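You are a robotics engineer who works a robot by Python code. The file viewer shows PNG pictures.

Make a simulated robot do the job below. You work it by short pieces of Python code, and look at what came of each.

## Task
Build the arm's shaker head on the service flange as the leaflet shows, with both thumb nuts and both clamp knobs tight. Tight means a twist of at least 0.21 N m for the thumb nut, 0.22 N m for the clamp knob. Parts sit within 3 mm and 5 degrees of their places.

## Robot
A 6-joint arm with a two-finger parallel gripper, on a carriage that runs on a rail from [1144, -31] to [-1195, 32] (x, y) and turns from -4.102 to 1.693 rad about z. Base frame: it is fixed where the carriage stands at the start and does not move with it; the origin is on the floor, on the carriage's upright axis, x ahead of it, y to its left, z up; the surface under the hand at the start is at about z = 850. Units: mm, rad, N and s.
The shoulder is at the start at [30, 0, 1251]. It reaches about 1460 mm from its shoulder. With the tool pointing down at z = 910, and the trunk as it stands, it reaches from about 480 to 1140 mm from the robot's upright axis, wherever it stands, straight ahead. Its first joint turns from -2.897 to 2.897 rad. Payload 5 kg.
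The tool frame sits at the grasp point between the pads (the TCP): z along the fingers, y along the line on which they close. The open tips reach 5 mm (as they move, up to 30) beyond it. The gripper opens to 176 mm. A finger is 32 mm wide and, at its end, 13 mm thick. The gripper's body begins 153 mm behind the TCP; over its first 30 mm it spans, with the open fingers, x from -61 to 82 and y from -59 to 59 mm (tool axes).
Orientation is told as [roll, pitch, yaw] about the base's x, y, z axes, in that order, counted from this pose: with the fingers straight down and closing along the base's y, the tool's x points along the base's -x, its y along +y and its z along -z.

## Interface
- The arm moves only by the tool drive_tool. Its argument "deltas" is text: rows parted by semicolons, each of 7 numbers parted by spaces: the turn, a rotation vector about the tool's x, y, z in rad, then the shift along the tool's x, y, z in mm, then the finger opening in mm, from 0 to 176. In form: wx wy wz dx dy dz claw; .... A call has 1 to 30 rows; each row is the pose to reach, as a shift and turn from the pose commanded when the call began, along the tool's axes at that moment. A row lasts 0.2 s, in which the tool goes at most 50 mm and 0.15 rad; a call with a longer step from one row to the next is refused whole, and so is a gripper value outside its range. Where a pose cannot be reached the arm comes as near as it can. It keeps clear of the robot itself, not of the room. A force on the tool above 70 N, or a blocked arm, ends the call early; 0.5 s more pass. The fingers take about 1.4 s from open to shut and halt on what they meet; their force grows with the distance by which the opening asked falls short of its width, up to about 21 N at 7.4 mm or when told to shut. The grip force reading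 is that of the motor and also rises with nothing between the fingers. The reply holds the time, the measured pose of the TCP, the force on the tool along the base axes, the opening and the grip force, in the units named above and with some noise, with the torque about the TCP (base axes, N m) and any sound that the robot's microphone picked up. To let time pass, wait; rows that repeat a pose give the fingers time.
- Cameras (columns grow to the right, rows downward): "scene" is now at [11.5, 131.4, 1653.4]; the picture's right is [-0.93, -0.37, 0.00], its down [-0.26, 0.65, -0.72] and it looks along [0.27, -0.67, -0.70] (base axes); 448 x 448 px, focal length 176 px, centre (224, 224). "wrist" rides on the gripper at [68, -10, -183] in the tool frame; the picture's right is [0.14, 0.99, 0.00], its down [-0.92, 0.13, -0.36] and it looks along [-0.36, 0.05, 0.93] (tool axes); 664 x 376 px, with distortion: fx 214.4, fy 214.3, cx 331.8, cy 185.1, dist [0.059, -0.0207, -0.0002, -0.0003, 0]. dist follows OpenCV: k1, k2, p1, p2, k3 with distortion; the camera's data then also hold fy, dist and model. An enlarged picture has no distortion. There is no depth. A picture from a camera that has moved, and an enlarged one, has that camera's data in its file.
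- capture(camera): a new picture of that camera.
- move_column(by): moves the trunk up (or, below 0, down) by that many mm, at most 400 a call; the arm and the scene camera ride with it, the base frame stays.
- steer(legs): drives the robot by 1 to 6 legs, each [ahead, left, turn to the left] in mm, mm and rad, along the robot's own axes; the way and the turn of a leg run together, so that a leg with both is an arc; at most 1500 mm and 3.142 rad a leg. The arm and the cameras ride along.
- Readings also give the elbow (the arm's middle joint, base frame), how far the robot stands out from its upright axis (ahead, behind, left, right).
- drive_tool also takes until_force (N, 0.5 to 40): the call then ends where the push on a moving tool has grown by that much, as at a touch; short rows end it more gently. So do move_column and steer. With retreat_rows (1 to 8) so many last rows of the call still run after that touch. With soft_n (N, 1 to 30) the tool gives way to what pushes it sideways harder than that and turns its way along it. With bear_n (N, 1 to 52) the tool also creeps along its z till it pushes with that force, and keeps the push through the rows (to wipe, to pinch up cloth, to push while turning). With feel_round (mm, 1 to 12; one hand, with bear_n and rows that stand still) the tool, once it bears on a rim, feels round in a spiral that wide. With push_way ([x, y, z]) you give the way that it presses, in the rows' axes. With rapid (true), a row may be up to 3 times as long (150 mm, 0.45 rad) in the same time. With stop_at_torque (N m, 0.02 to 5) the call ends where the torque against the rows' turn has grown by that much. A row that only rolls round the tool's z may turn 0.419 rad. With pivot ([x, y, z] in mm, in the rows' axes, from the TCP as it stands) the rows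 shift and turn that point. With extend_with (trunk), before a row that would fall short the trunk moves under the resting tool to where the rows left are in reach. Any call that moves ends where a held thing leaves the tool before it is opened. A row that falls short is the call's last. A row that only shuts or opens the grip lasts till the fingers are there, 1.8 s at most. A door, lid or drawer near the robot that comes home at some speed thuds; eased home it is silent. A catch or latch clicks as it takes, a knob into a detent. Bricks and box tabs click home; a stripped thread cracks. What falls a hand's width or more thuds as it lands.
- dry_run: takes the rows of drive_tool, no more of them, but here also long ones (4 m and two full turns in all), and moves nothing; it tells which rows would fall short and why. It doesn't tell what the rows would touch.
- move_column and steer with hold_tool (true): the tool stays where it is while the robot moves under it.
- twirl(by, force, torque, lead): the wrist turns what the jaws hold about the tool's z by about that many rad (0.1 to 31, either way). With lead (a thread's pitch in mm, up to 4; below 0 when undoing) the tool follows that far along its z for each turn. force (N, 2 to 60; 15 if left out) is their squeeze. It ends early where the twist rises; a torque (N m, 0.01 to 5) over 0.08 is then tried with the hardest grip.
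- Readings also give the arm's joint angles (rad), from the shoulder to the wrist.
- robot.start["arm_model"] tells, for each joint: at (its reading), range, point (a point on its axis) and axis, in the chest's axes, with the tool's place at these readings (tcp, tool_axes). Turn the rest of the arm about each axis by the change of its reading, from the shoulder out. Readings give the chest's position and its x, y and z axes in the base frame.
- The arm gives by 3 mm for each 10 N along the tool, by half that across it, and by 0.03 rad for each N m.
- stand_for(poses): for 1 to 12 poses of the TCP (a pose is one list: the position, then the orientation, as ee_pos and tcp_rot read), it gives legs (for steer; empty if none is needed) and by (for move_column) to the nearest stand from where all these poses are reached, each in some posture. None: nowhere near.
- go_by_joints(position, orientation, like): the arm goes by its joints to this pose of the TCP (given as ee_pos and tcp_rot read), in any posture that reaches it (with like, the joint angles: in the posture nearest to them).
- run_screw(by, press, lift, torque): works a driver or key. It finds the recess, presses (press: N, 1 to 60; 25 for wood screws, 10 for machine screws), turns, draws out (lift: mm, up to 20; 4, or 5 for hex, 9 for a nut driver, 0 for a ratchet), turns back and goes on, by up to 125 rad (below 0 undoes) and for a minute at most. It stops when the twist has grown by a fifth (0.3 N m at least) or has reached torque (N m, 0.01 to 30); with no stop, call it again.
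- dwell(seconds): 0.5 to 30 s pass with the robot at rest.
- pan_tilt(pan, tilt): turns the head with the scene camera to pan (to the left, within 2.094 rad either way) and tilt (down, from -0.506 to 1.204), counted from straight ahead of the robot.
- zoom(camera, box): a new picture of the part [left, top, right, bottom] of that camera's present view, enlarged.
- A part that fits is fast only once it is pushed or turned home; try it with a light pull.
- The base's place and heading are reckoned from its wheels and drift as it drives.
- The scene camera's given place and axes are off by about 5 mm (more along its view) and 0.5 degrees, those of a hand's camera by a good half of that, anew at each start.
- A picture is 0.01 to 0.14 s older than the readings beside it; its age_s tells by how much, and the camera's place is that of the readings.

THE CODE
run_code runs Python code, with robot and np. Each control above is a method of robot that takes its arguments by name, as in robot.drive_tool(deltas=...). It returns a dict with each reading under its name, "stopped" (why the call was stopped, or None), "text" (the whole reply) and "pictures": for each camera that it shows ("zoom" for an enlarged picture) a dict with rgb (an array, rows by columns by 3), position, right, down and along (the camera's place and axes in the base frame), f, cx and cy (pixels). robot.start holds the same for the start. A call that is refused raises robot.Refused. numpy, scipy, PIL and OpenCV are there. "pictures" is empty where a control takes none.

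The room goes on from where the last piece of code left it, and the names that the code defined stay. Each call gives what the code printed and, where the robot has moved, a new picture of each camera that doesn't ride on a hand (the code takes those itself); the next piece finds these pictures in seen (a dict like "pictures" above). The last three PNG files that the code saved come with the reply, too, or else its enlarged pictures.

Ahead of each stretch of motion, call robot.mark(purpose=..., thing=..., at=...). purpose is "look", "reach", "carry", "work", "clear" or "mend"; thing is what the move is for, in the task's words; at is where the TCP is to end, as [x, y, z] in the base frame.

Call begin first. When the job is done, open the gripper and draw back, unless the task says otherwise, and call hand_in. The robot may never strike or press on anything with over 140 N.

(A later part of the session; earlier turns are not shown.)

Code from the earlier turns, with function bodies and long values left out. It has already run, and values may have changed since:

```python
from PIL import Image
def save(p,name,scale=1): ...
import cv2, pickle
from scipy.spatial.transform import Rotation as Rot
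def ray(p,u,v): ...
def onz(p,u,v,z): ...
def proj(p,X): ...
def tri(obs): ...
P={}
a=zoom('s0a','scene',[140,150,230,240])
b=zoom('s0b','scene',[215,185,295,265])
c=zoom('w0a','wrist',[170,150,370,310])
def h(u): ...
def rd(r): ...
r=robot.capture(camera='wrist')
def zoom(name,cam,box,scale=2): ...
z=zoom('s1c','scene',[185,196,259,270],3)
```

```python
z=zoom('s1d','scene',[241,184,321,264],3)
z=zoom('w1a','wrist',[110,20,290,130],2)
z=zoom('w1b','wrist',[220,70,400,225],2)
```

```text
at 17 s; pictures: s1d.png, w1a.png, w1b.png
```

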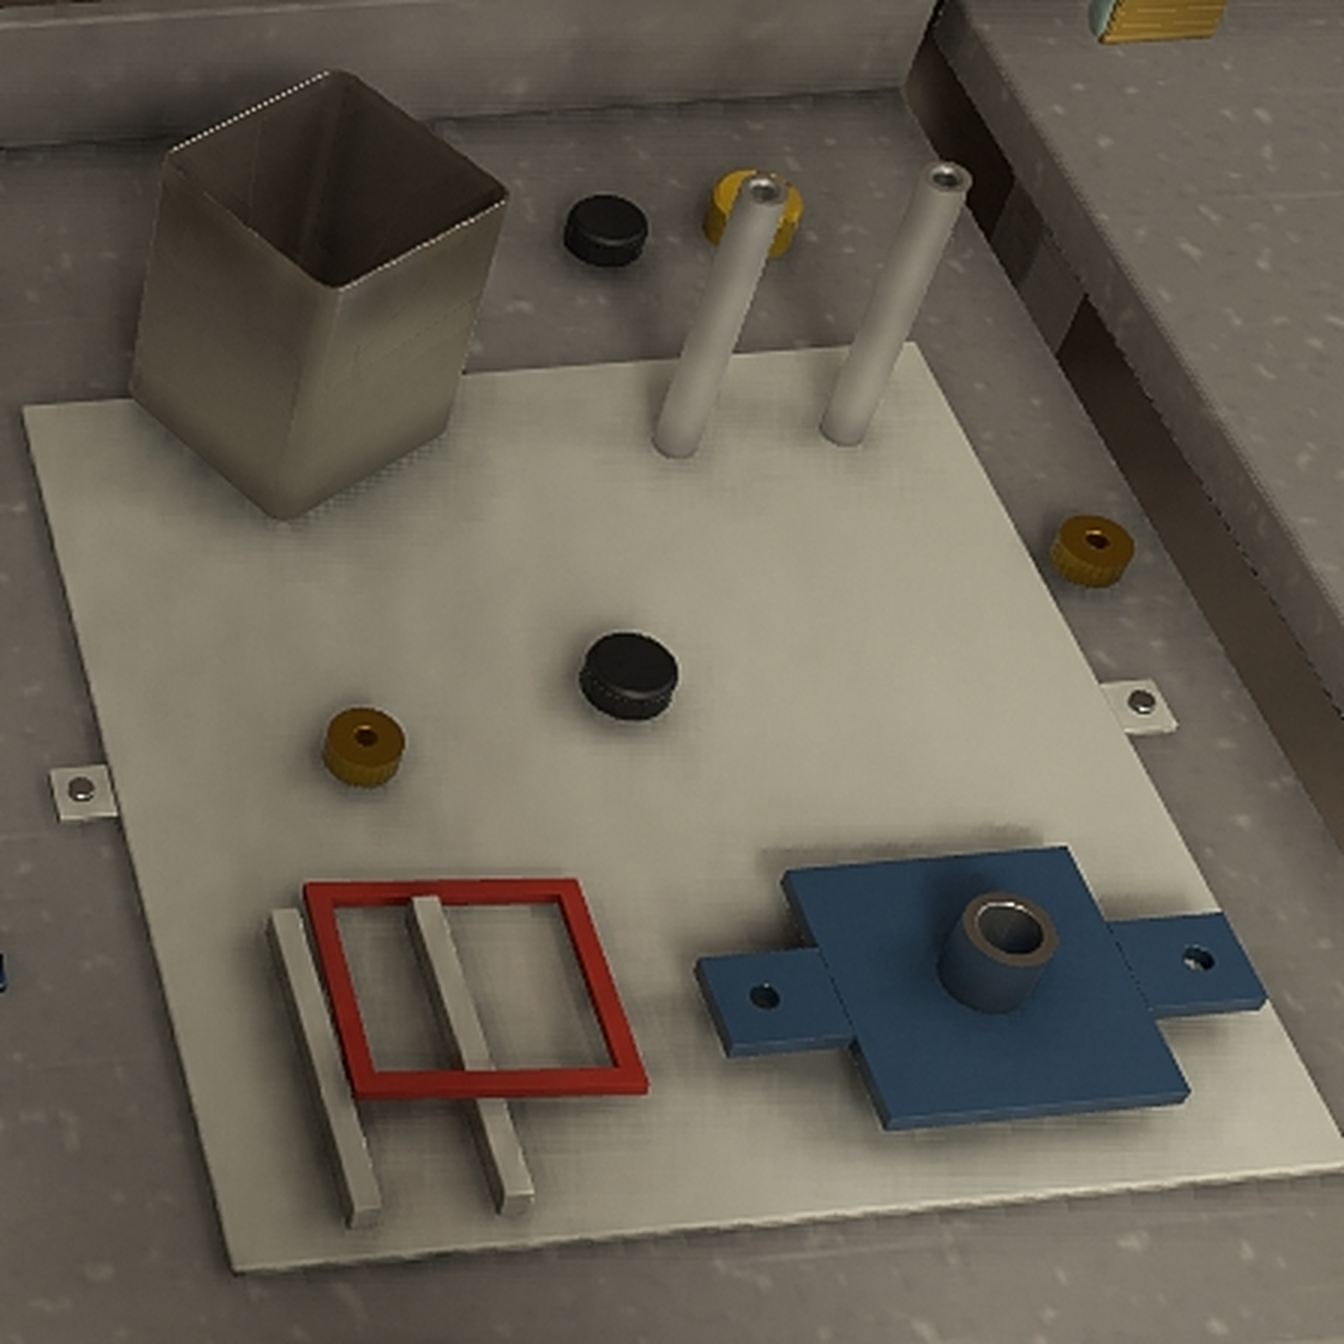

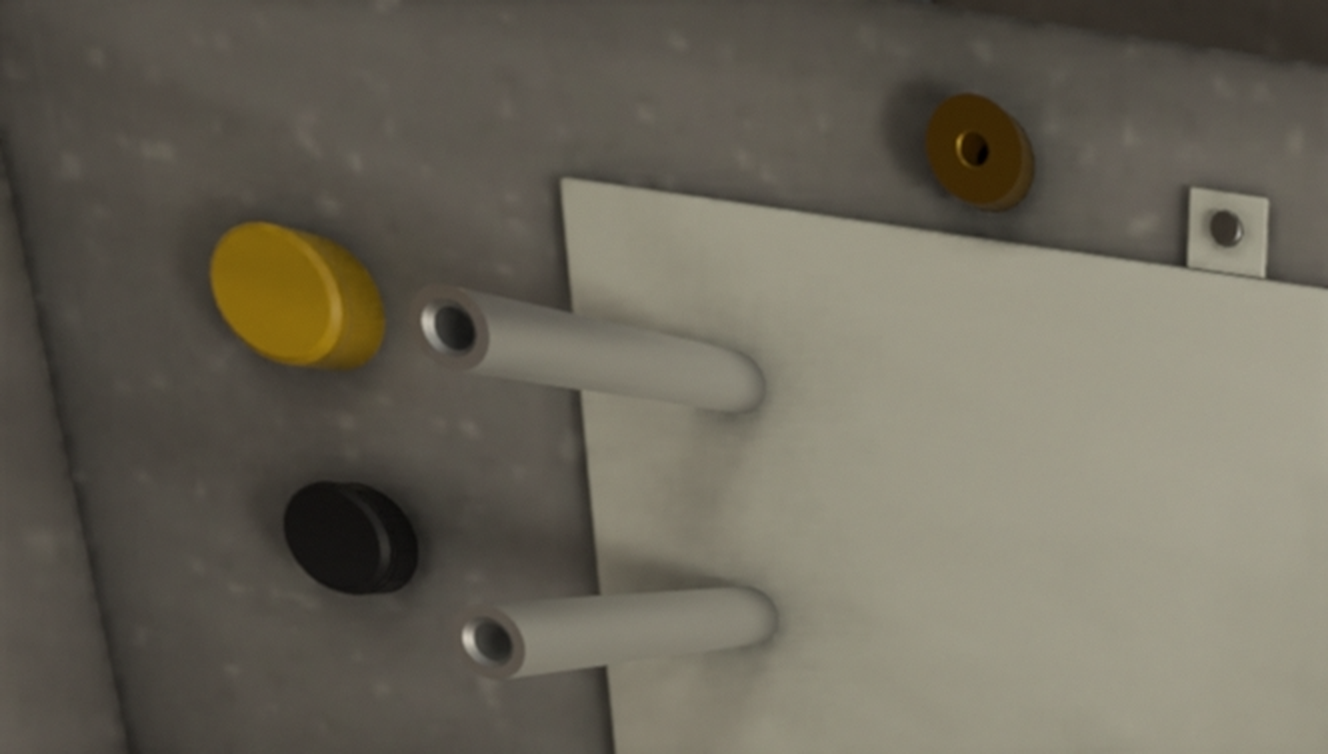

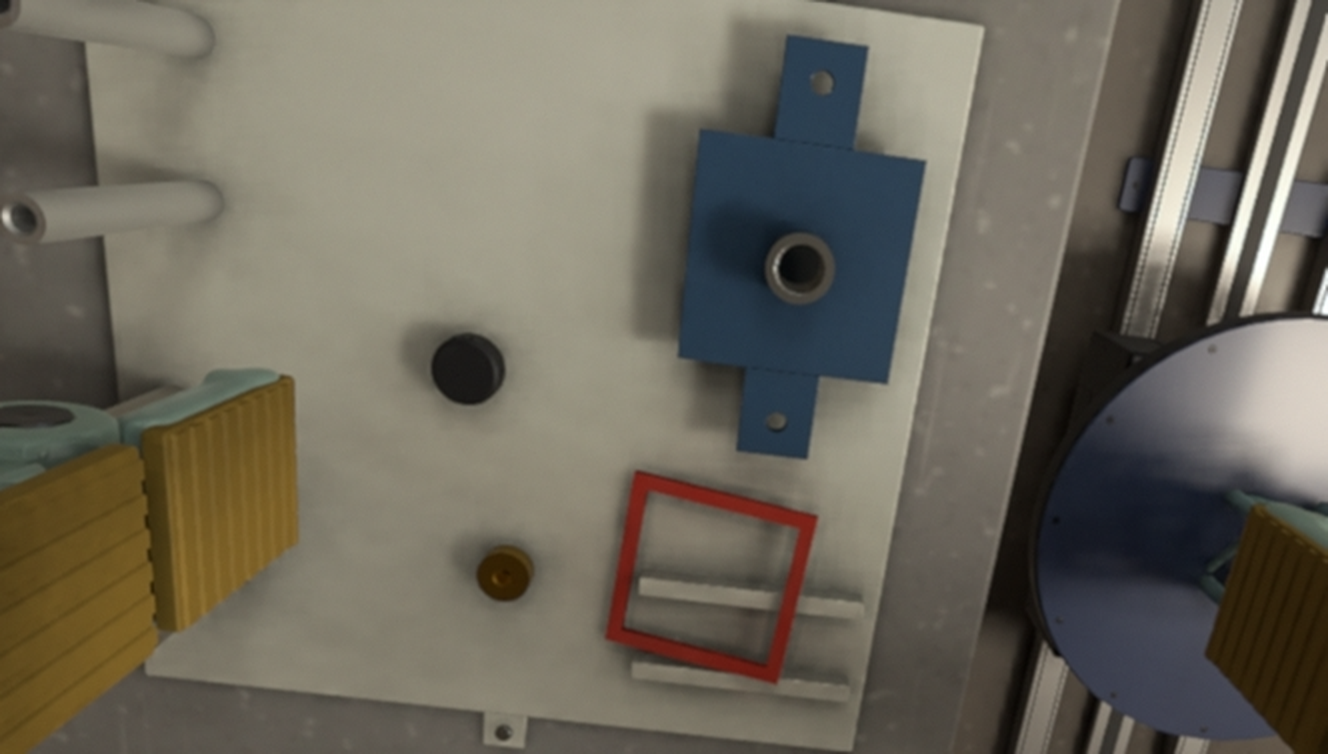

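```python
for i in range(4):
    r=robot.capture(camera='wrist'); p=r['pictures']['wrist']; print(p['position'],p['right'],p['along'], list(r.keys()))
print(r['text'])
print([repr(x) for x in p['right']], [repr(x) for x in P['s1d']['right']])
def O(n,U,V): p=P[n]; return (p,U/p['scale'],V/p['scale'])
pairs=dict(
 screwR=[('s1d',1142,701),('w1a',1226,228)],
 screwL=[('s1d',81,789),('w1b',504,732)],
 nutB=[('s1d',1097,540),('w1a',973,149)],
 nutA=[('s1d',366,736),('w1b',503,577)],
 spB=[('s1d',947,178),('w1a',450,326)],
 spA=[('s1d',764,190),('w1a',489,641)],
 knobA=[('s1d',632,664),('w1b',465,369)],
 knobB=[('s1d',608,219),('w1a',335,537)],
 cap=[('s1d',757,200),('w1a',272,293)],
 lidh1=[('s1d',1198,959),('w1b',821,82)],
 lidh2=[('s1d',765,996),('w1b',776,421)],
 spout=[('s1d',1009,927),('w1b',800,269)],
 g1=[('s1d',303,884),('w1b',606,638)],
 g2=[('s1d',578,879),('w1b',637,470)],
 g3=[('s1d',649,1083),('w1b',818,516)],
 g4=[('s1d',355,1092),('w1b',777,683)],
 board1=[('s1d',914,342),('w1a',561,178)],
 board2=[('s1d',232,1270),('w1b',852,750)],
 board3=[('s1d',23,407),('w1b',145,675)],
)
for k,v in pairs.items(): print(k,*tri([O(*o) for o in v]))
```

```text
[ -31.6 -591.5 1330.2] [-0.104  0.995  0.004] [ 0.362  0.041 -0.931] ['stopped', 'text', 'taken', 'pictures']
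[ -31.6 -591.5 1330.2] [-0.104  0.995  0.004] [ 0.362  0.041 -0.931] ['stopped', 'text', 'taken', 'pictures']
[ -31.6 -591.5 1330.2] [-0.104  0.995  0.004] [ 0.362  0.041 -0.931] ['stopped', 'text', 'taken', 'pictures']
[ -31.6 -591.5 1330.2] [-0.104  0.995  0.004] [ 0.362  0.041 -0.931] ['stopped', 'text', 'taken', 'pictures']
taken
['np.float64(-0.1041)', 'np.float64(0.9946)', 'np.float64(0.0035)'] ['np.float64(-0.9919)', 'np.float64(0.1269)', 'np.float64(0.0)']
screwR [-106.349 -704.814  790.523] [5.8, 5.8]
screwL [ 302.889 -711.635  795.695] [2.9, 2.9]
nutB [-119.084 -780.353  796.832] [5.16, 5.16]
nutA [ 198.558 -710.536  810.896] [3.44, 3.44]
spB [ -50.019 -865.818  916.59 ] [2.6, 2.6]
spA [  23.408 -864.804  919.98 ] [2.07, 2.07]
knobA [  89.819 -732.003  809.1  ] [4.5, 4.5]
knobB [  11.338 -993.039  794.357] [1.59, 1.59]
cap [  -60.262 -1002.013   790.062] [1.26, 1.26]
lidh1 [ -55.33  -573.263  819.293] [6.02, 6.02]
lidh2 [  97.938 -576.327  820.541] [5.12, 5.12]
spout [  22.011 -574.667  849.028] [5.93, 5.93]
g1 [ 234.424 -655.61   800.452] [3.77, 3.77]
g2 [ 136.274 -644.998  800.004] [4.79, 4.79]
g3 [ 146.355 -549.61   817.63 ] [5.45, 5.45]
g4 [ 244.13  -559.337  817.372] [4.25, 4.25]
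board1 [-102.144 -914.929  779.385] [3.33, 3.33]
board2 [ 294.259 -510.115  798.142] [4.91, 4.91]
board3 [ 285.807 -914.019  793.342] [0.34, 0.34]
at 17 s; pictures: none, as the robot has not moved
```

```python
P['s0a']['scale']=2;P['s0b']['scale']=2;P['w0a']['scale']=2
pairs2=dict(
 rodL=[('s1b',86,413),('s0a',148,447)],
 rodR=[('s1b',669,365),('s0a',336,499)],
 plNL=[('s1b',127,1016),('s0a',95,691)],
 plNR=[('s1b',831,951),('s0a',329,765)],
 plFR=[('s1b',840,423),('s0a',474,603)],
 holeN=[('s1b',484,925),('s0a',223,711)],
 seatNL=[('s1b',290,847),('s0a',178,659)],
 seatNR=[('s1b',680,812),('s0a',305,697)],
 seatFR=[('s1b',690,512),('s0a',391,605)],
 seatFL=[('s1b',333,541),('s0a',269,571)],
 studN=[('s1c',751,930),('s0a',613,747)],
 studF=[('s1c',698,538),('s0a',715,609)],
 leafTR=[('s1a',1273,222),('s0a',624,220)],
 leafBR=[('s1a',1328,1068),('s0a',548,621)],
 leafBL=[('s1a',152,1100),('s0a',126,476)],
 screwL=[('s1d',81,789),('s0b',163,431)],
 screwR=[('s1d',1142,701),('s0b',818,622)],
 sv1=[('s1c',362,458),('s0a',647,557)],
 svk=[('s1c',533,345),('s0a',731,535)],
 tube1=[('s1d',165,152),('s0b',366,117)],
 tube2=[('s1d',337,69),('s0b',501,106)],
 tube4=[('s1d',336,290),('s0b',400,205)],
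)
X2={}
for k,v in pairs2.items(): X2[k],e=tri([O(*o) for o in v]); print(k,X2[k],e)
n=np.linalg.norm
print(n(X2['rodL']-X2['rodR']),n(X2['plNL']-X2['plNR']),n(X2['plFR']-X2['plNR']),n(X2['studN']-X2['studF']),n(X2['seatNL']-X2['seatNR']),n(X2['seatFR']-X2['seatNR']))
```

```text
rodL [ 808.789 -612.898  973.534] [2.84, 2.84]
rodR [ 657.606 -609.669  973.645] [2.65, 2.65]
plNL [ 833.04  -519.786  820.302] [2.88, 2.88]
plNR [ 637.135 -515.561  821.775] [1.49, 1.49]
plFR [ 633.276 -701.219  822.123] [2.17, 2.17]
holeN [ 735.345 -534.7    822.053] [2.81, 2.81]
seatNL [ 789.717 -561.09   831.238] [3.28, 3.28]
seatNR [ 677.838 -554.897  837.843] [2.84, 2.84]
seatFR [ 677.334 -661.853  836.739] [1.96, 1.96]
seatFL [ 786.653 -666.506  833.191] [2.74, 2.74]
studN [ 445.705 -568.653  861.613] [2.71, 2.71]
studF [ 442.146 -717.669  862.303] [1.56, 1.56]
leafTR [ 573.827 -872.907 1058.352] [1.6, 1.6]
leafBR [ 589.74  -728.781  796.12 ] [1.69, 1.69]
leafBL [1006.993 -765.433  796.236] [3.51, 3.51]
screwL [ 305.186 -711.192  797.452] [1.93, 1.93]
screwR [ -97.353 -703.306  796.219] [1.46, 1.46]
sv1 [ 548.272 -815.064  806.296] [1.35, 1.35]
svk [ 485.313 -837.998  830.163] [2.03, 2.03]
tube1 [ 243.137 -910.654  922.727] [2.41, 2.41]
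tube2 [ 165.315 -952.247  923.099] [1.12, 1.12]
tube4 [ 198.228 -830.537  920.881] [1.94, 1.94]
151.21750511820898 195.9564035468567 185.69841574986359 149.06098512892382 112.24515720476272 106.9633877988732
at 17 s; pictures: none, as the robot has not moved
```

```python
R0=np.diag([-1.,1,-1])
def RR(rot): return Rot.from_euler('xyz',rot).as_matrix()@R0
def rpy(R): return Rot.from_matrix(R@R0).as_euler('xyz')
S=dict(p=np.array([36.1,-585.0,1147.8]),R=RR([0.003,-0.001,-0.034]),w=176.,yaw=-0.034)
LOG=[]; LAST={}
def rows_to_text(poses):
    out=[]
    for p,R,w in poses:
        rv=Rot.from_matrix(S['R'].T@R).as_rotvec(); d=S['R'].T@(p-S['p'])
        out.append(' '.join('%.5f'%x for x in rv)+' '+' '.join('%.3f'%x for x in d)+' %.2f'%w)
    return '; '.join(out)
def show(r):
    print('t',r.get('clock'),'stop',r.get('stopped'),'| ee',r.get('ee_pos'),r.get('tcp_rot'),'| cmd',S['p'].round(1),rpy(S['R']).round(3),'| F',r.get('contact_force'),'T',r.get('torque'),'| w',r.get('gripper_width'),r.get('grasp_force'))
    known=('clock','ee_pos','tcp_rot','contact_force','torque','gripper_width','grasp_force','joint angles','elbow','trunk travel','robot x','stands out','chest','head pan')
    ex=[l for l in r['text'].split('\n') if not l.startswith(known)]
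    if ex: print('   ',' / '.join(ex))
def drive(poses,**kw):
    r=robot.drive_tool(deltas=rows_to_text(poses),**kw)
    S['p'],S['R'],S['w']=np.array(poses[-1][0],float),poses[-1][1],poses[-1][2]
    LAST.clear(); LAST.update(r)
    LOG.append(dict(p=S['p'].copy(),R=S['R'].copy(),ee=np.array(r['ee_pos']),rot=np.array(r['tcp_rot']),stopped=r['stopped'],kw=kw,j=r['joint angles'],chest=r['chest position'],pics={k:{a:b for a,b in v.items() if a!='rgb'} for k,v in r['pictures'].items()}))
    show(r); return r
def path(wps,yaw=None,w=None,tilt=(0,0),v=40,rmax=0.13,rot_span=(0,1),w_span=(0,1),blend=60,R=None):
    """smooth rows through waypoints; yaw unwrapped; returns poses"""
    pts=[S['p']]+[np.array(x,float) for x in wps]
    dense=[pts[0]]
    for i in range(1,len(pts)-1):
        a,b,c=pts[i-1],pts[i],pts[i+1]
        l1=np.linalg.norm(b-a);l2=np.linalg.norm(c-b)
        d1=min(blend,l1*(0.5 if i>1 else 0.8)); d2=min(blend,l2*(0.5 if i<len(pts)-2 else 0.8))
        s=b+(a-b)/l1*d1; e=b+(c-b)/l2*d2
        for t in np.linspace(0,1,15): dense.append((1-t)**2*s+2*t*(1-t)*b+t*t*e)
    dense.append(pts[-1]); dense=np.array(dense)
    L=np.r_[0,np.cumsum(np.linalg.norm(np.diff(dense,axis=0),axis=1))]
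    y0=S['yaw']; y1=y0 if yaw is None else yaw
    t0=Rot.from_matrix(S['R']@RR([0,0,y0]).T).as_rotvec()
    t1=np.array([tilt[0],tilt[1],0.]) if R is None else Rot.from_matrix(R@RR([0,0,y1]).T).as_rotvec()
    w1=S['w'] if w is None else w
    def sm(s,sp): 
        return np.clip((s-sp[0])/(sp[1]-sp[0]),0,1)
    for N in range(1,200):
        k=min(3,N//3)
        vel=np.array([min(1,(i+1)/(k+1),(N-i)/(k+1)) for i in range(N)]); s=np.cumsum(vel)/vel.sum()
        poses=[]
        for si in s:
            p=np.array([np.interp(si*L[-1],L,dense[:,j]) for j in range(3)]) if L[-1]>0 else pts[-1]
            q=sm(si,rot_span)
            poses.append((p,Rot.from_rotvec(t0+(t1-t0)*q).as_matrix()@RR([0,0,y0+(y1-y0)*q]),S['w']+(w1-S['w'])*sm(si,w_span)))
        pp=[(S['p'],S['R'])]+[(a,b) for a,b,c in poses]
        if all(np.linalg.norm(b[0]-a[0])<=v and Rot.from_matrix(a[1].T@b[1]).magnitude()<=rmax for a,b in zip(pp,pp[1:])): break
    return poses,y1
def go(wps,yaw=None,w=None,hold=0,kw={},**k):
    poses,y1=path(wps,yaw,w,**k); poses+= [poses[-1]]*hold
    assert len(poses)<=30,len(poses)
    r=drive(poses,**kw); S['yaw']=y1
    return r
def zoom(name,cam,box,scale=2,sv=True):
    z=robot.zoom(camera=cam,box=[float(round(b)) for b in box])['pictures']['zoom']; z['log']=len(LOG)-1; z['cam']=cam; z['scale']=scale; P[name]=z
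    if sv: save(z,name+'.png',scale)
    return z
def cap(name,cam='wrist',scale=2,sv=True):
    z=robot.capture(camera=cam)['pictures'][cam]; z['log']=len(LOG)-1; z['cam']=cam; z['scale']=scale; P[name]=z
    if sv: save(z,name+'.png',scale)
    return z
for k in ['w1','w1a','w1b']: P[k].update(log=-1,cam='wrist',scale=2)
zoom('w1c','wrist',[200,225,340,300],sv=False)
zoom('w1L','wrist',[130,130,260,250],sv=False);zoom('w1R','wrist',[410,160,540,290],sv=False)
robot.mark(purpose='reach',thing='base plate of the shaker head',at=[733,-611,850])
r=go([[420,-635,965]],yaw=-0.03,w=136)
cap('w2'); print(P['w2']['position'],P['w2']['right'],P['w2']['along'],r['pictures'].keys())
```

```text
t 21.1 stop None | ee [420.1, -634.1, 965.9] [0.004, 0.002, -0.027] | cmd [ 420. -635.  965.] [ 0.    0.   -0.03] | F [0.2, -0.3, 0.6] T [0.03, 0.01, -0.01] | w 136.0 0.1
    joints allow a turn about the tool's z of: [4.363, -1.571]
[ 353.5 -642.4 1148.3] [-0.11   0.994  0.005] [ 0.36   0.045 -0.932] dict_keys([])
at 21 s; pictures: scene, w2.png
```

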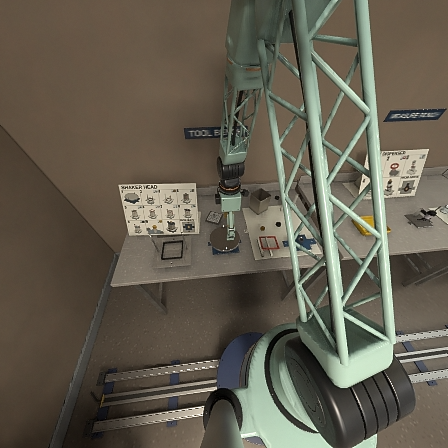

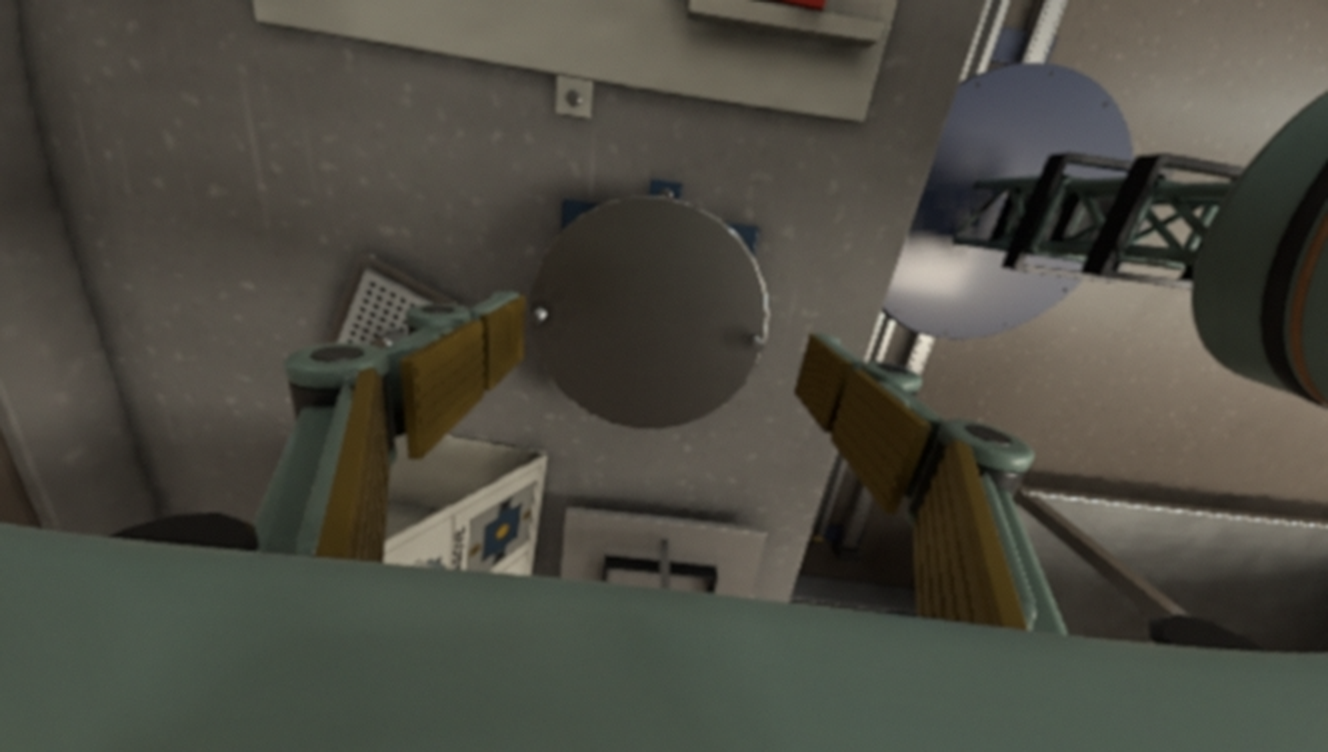

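```python
zoom('w2s','wrist',[255,20,435,122],sv=False)
zoom('w2b','wrist',[200,120,310,182])
zoom('w2c','wrist',[345,140,455,202])
zoom('s2a','scene',[195,185,269,259],3)
zoom('w2d','wrist',[240,20,350,82],sv=False)
zoom('w2e','wrist',[345,0,455,62],sv=False)
zoom('w2f','wrist',[275,240,385,302],sv=False)
zoom('w2g','wrist',[260,88,400,220],sv=False)
print({k:v for k,v in P['s2a'].items() if k!='rgb'})
```

```text
{'position': array([ 521. ,  -74. , 1645.2]), 'right': array([-0.992,  0.127,  0.   ]), 'down': array([ 0.097,  0.757, -0.646]), 'along': array([-0.082, -0.641, -0.763]), 'f': 1062.2, 'cx': 175.6, 'cy': 236.1, 'age_s': 0.106, 'log': 0, 'cam': 'scene', 'scale': 3}
at 21 s; pictures: w2b.png, w2c.png, s2a.png
```

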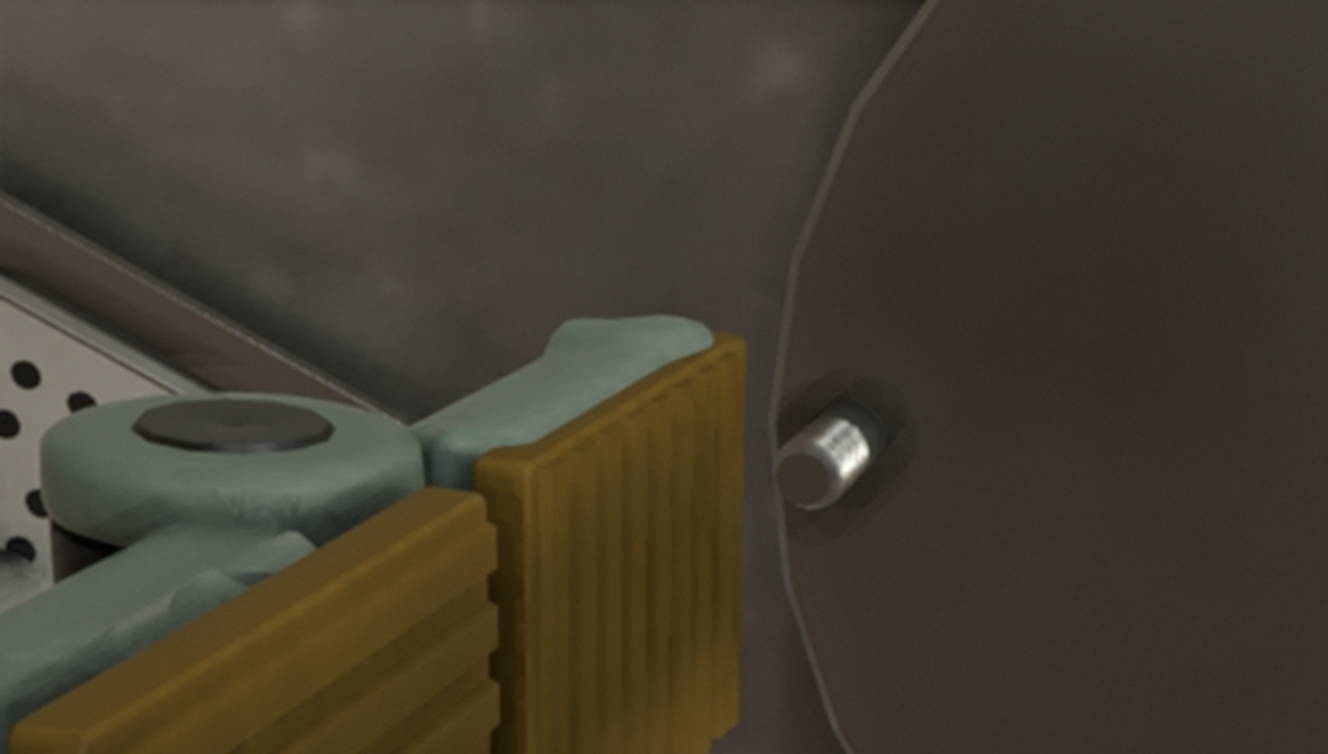

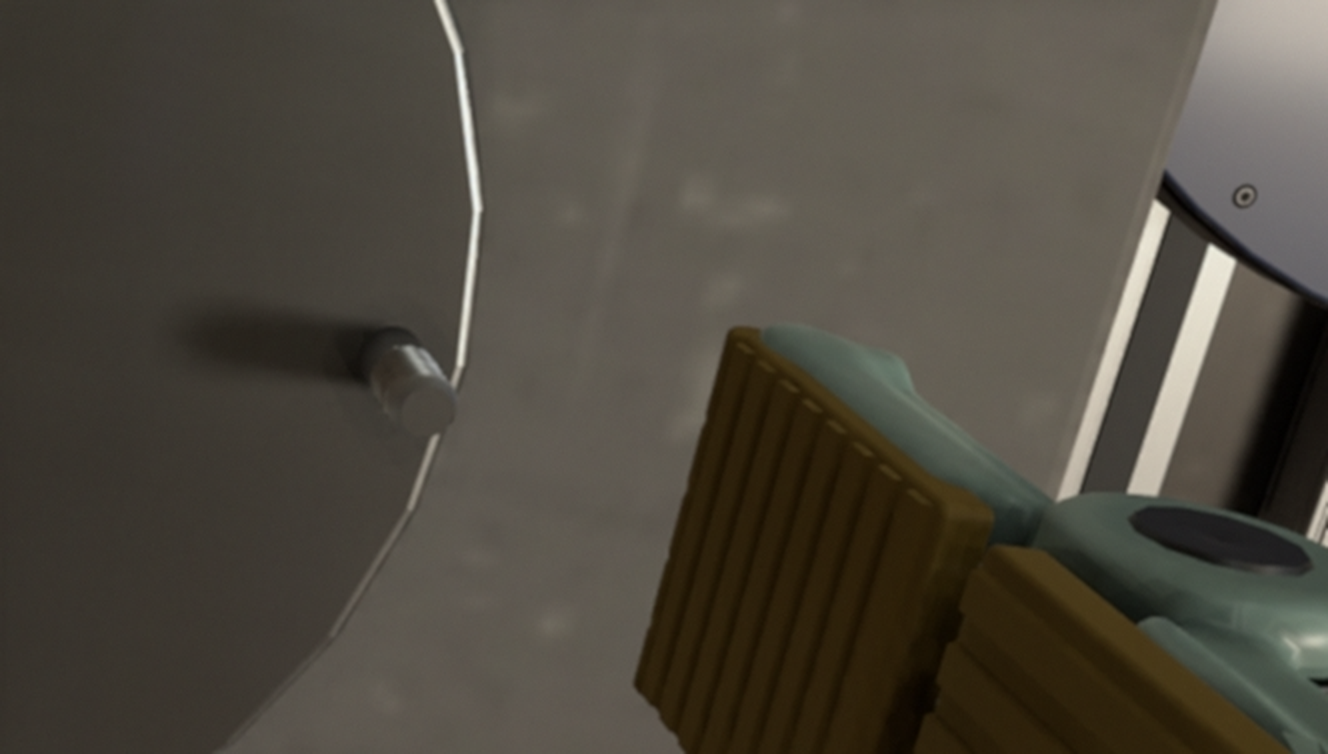

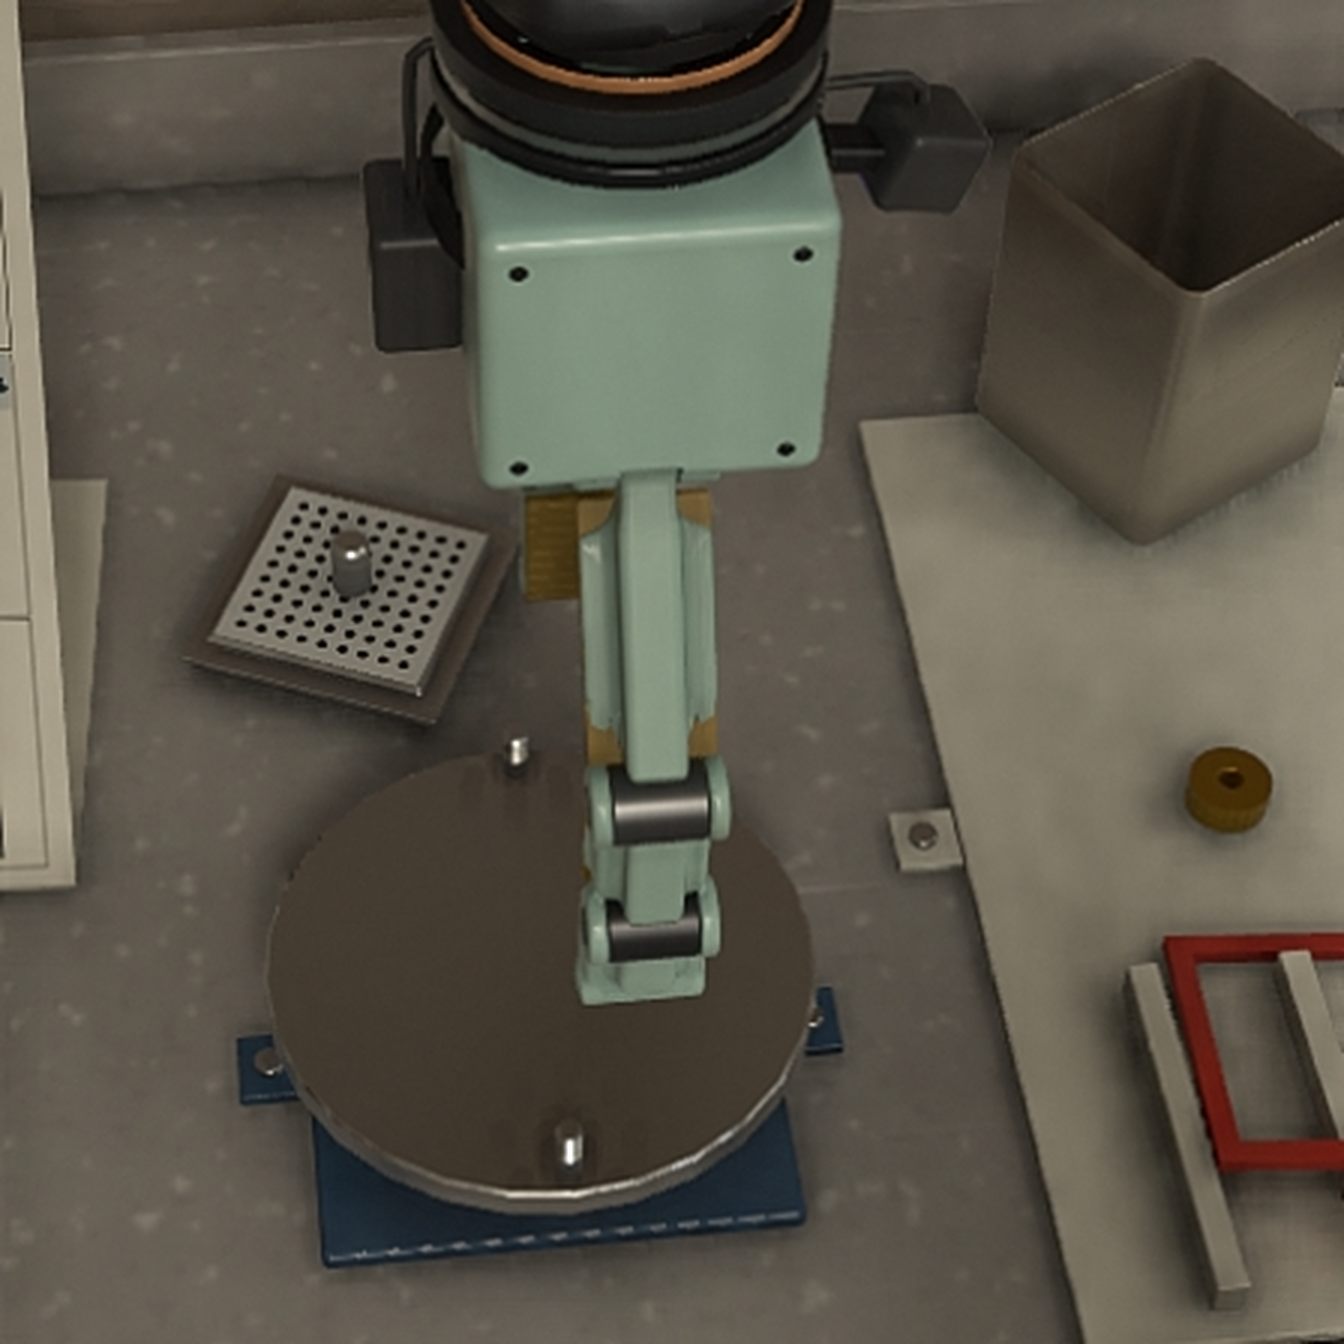

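```python
for k in ['w2d','w2e','w2f','w2g','w1c','w1L','w1R']: save(P[k],k+'.png',2)
r=go([[700,-612,935]],yaw=-0.026,w=136)
cap('w3'); print(P['w3']['position'],P['w3']['right'],P['w3']['along'])
zoom('s3a','scene',[130,190,210,270],3)
```

```text
t 23.8 stop None | ee [700.0, -611.8, 934.4] [0.005, 0.004, -0.029] | cmd [ 700. -612.  935.] [ 0.     0.    -0.026] | F [0.3, -0.8, -1.2] T [-0.07, -0.02, -0.02] | w 136.0 0.0
    joints allow a turn about the tool's z of: [3.84, -1.92]
[ 633.7 -619.5 1118.2] [-0.11   0.994  0.005] [ 0.357  0.045 -0.933]
at 24 s; pictures: scene, w1R.png, w3.png, s3a.png
```

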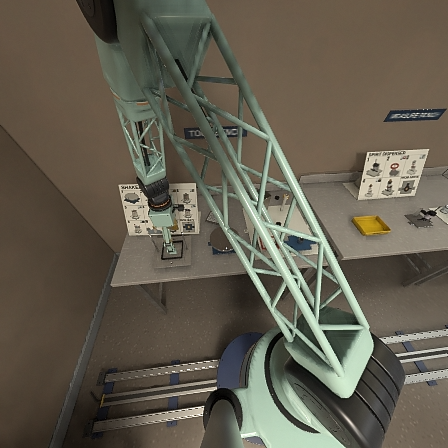

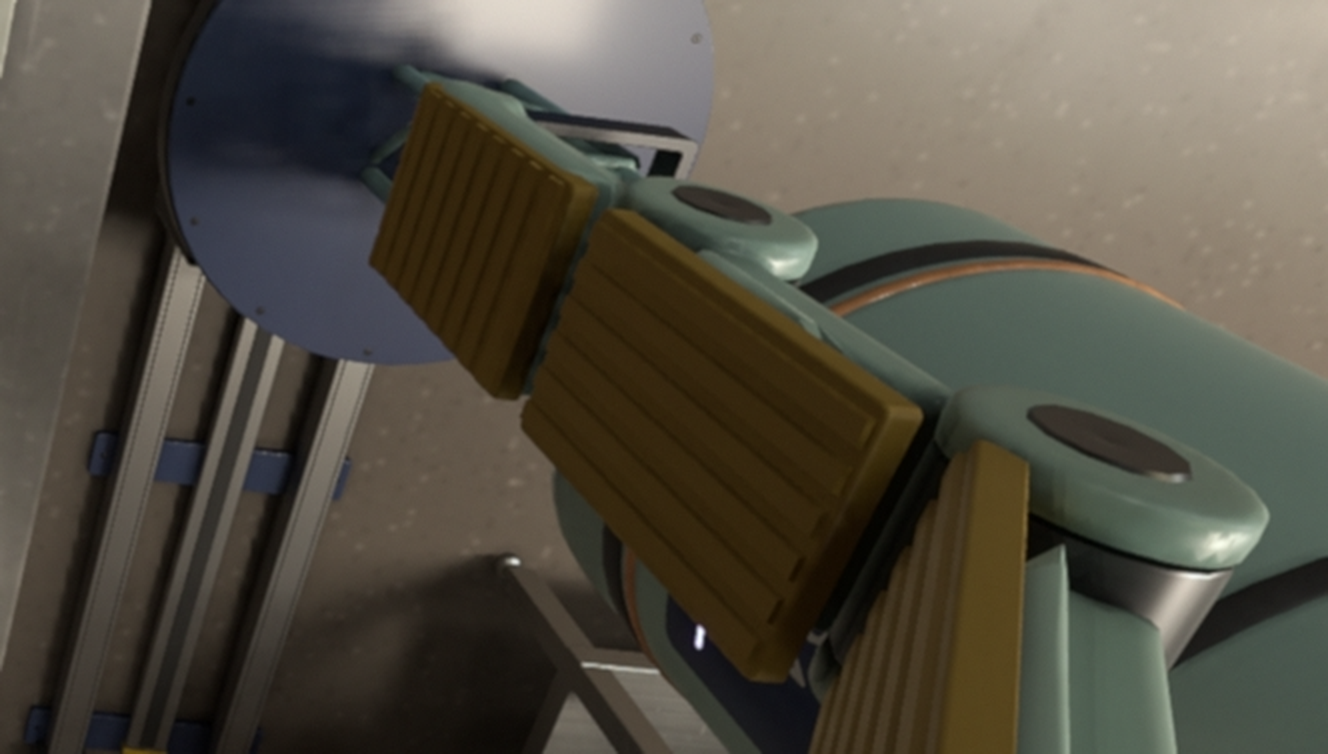

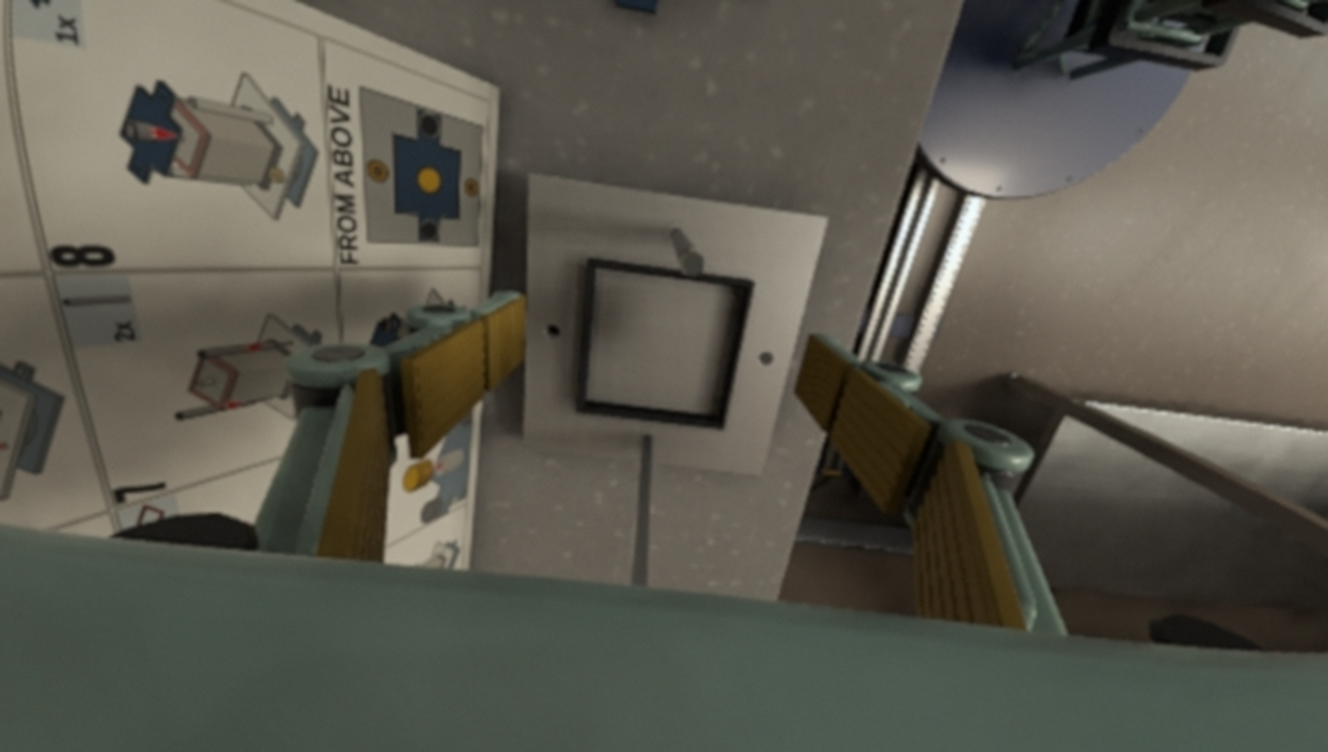

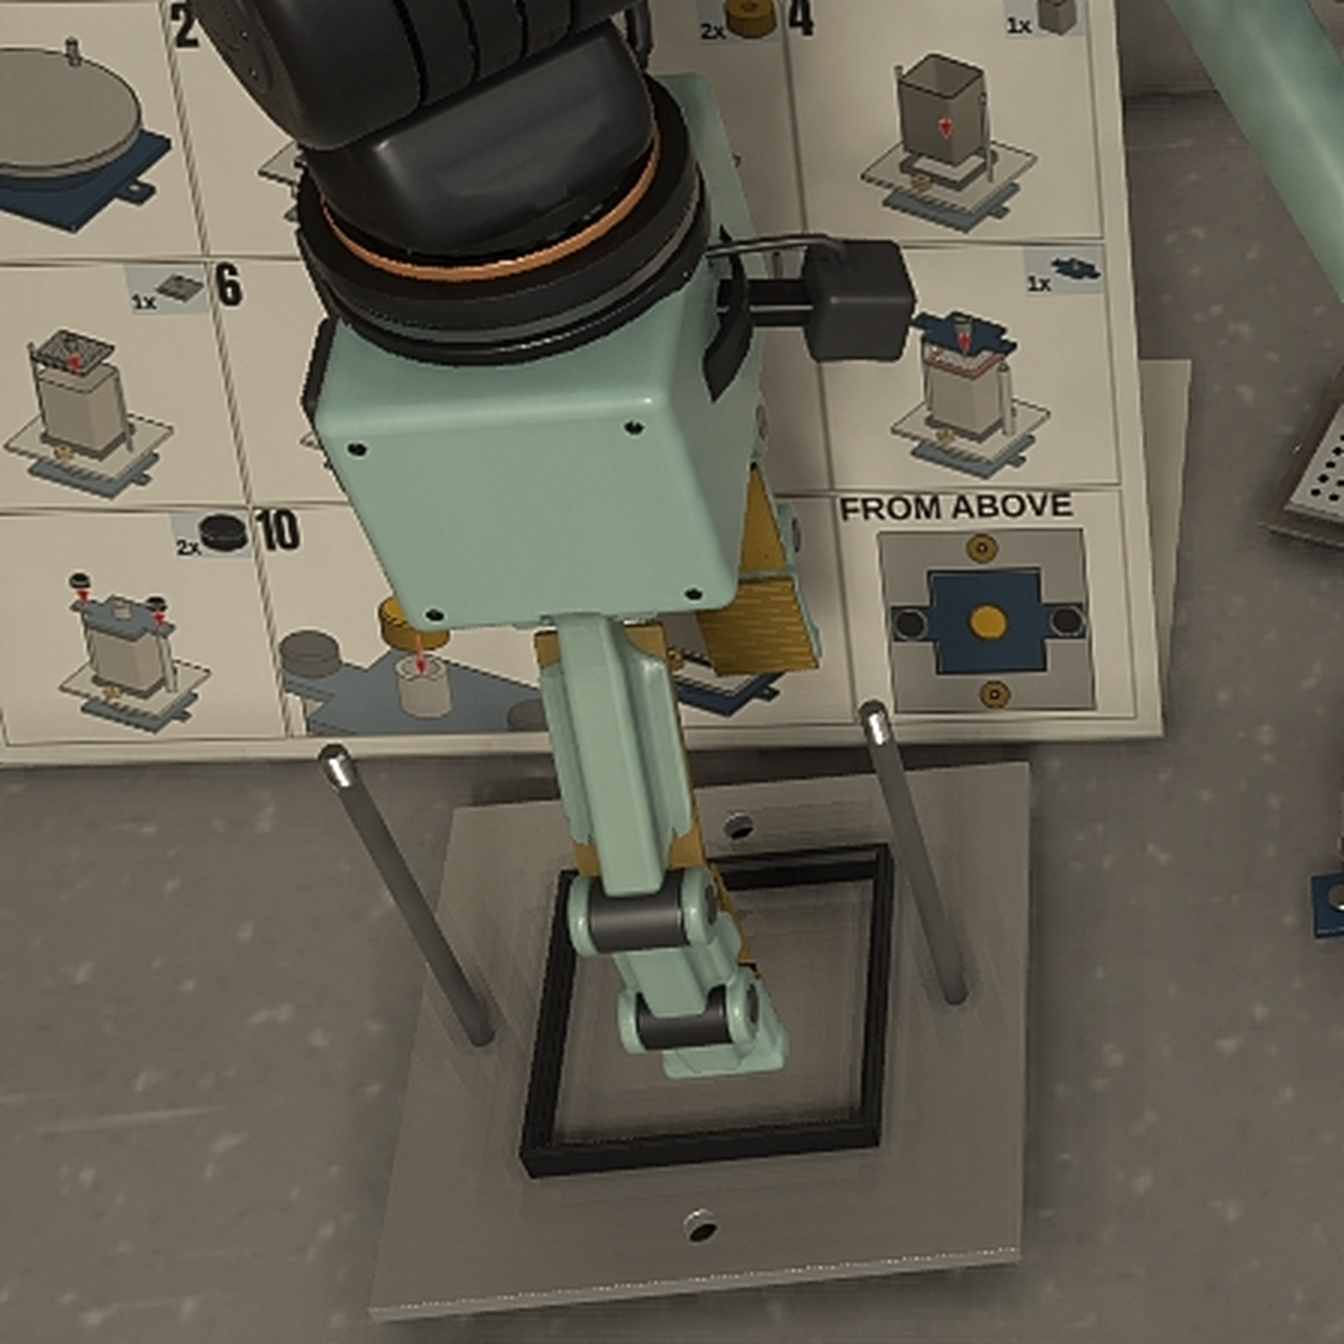

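```python
zoom('w3a','wrist',[245,80,355,142])
zoom('w3b','wrist',[325,100,435,162])
zoom('w3c','wrist',[225,140,335,202])
zoom('w3d','wrist',[340,155,450,217])
zoom('w3e','wrist',[250,182,390,245])
zoom('w3f','wrist',[280,0,390,62])
zoom('w3g','wrist',[150,25,260,130])
def mosaic(names,out,cols=2):
    ims=[Image.open(n+'.png') for n in names]; W=max(i.width for i in ims);H=max(i.height for i in ims)
    M=Image.new('RGB',(W*cols,H*((len(ims)+cols-1)//cols)))
    for k,i in enumerate(ims): M.paste(i,((k%cols)*W,(k//cols)*H))
    M.save(out)
for k in ['w3a','w3b','w3c']: save(P[k],k+'.png',2)
```

```text
at 24 s; pictures: w3a.png, w3b.png, w3c.png
```

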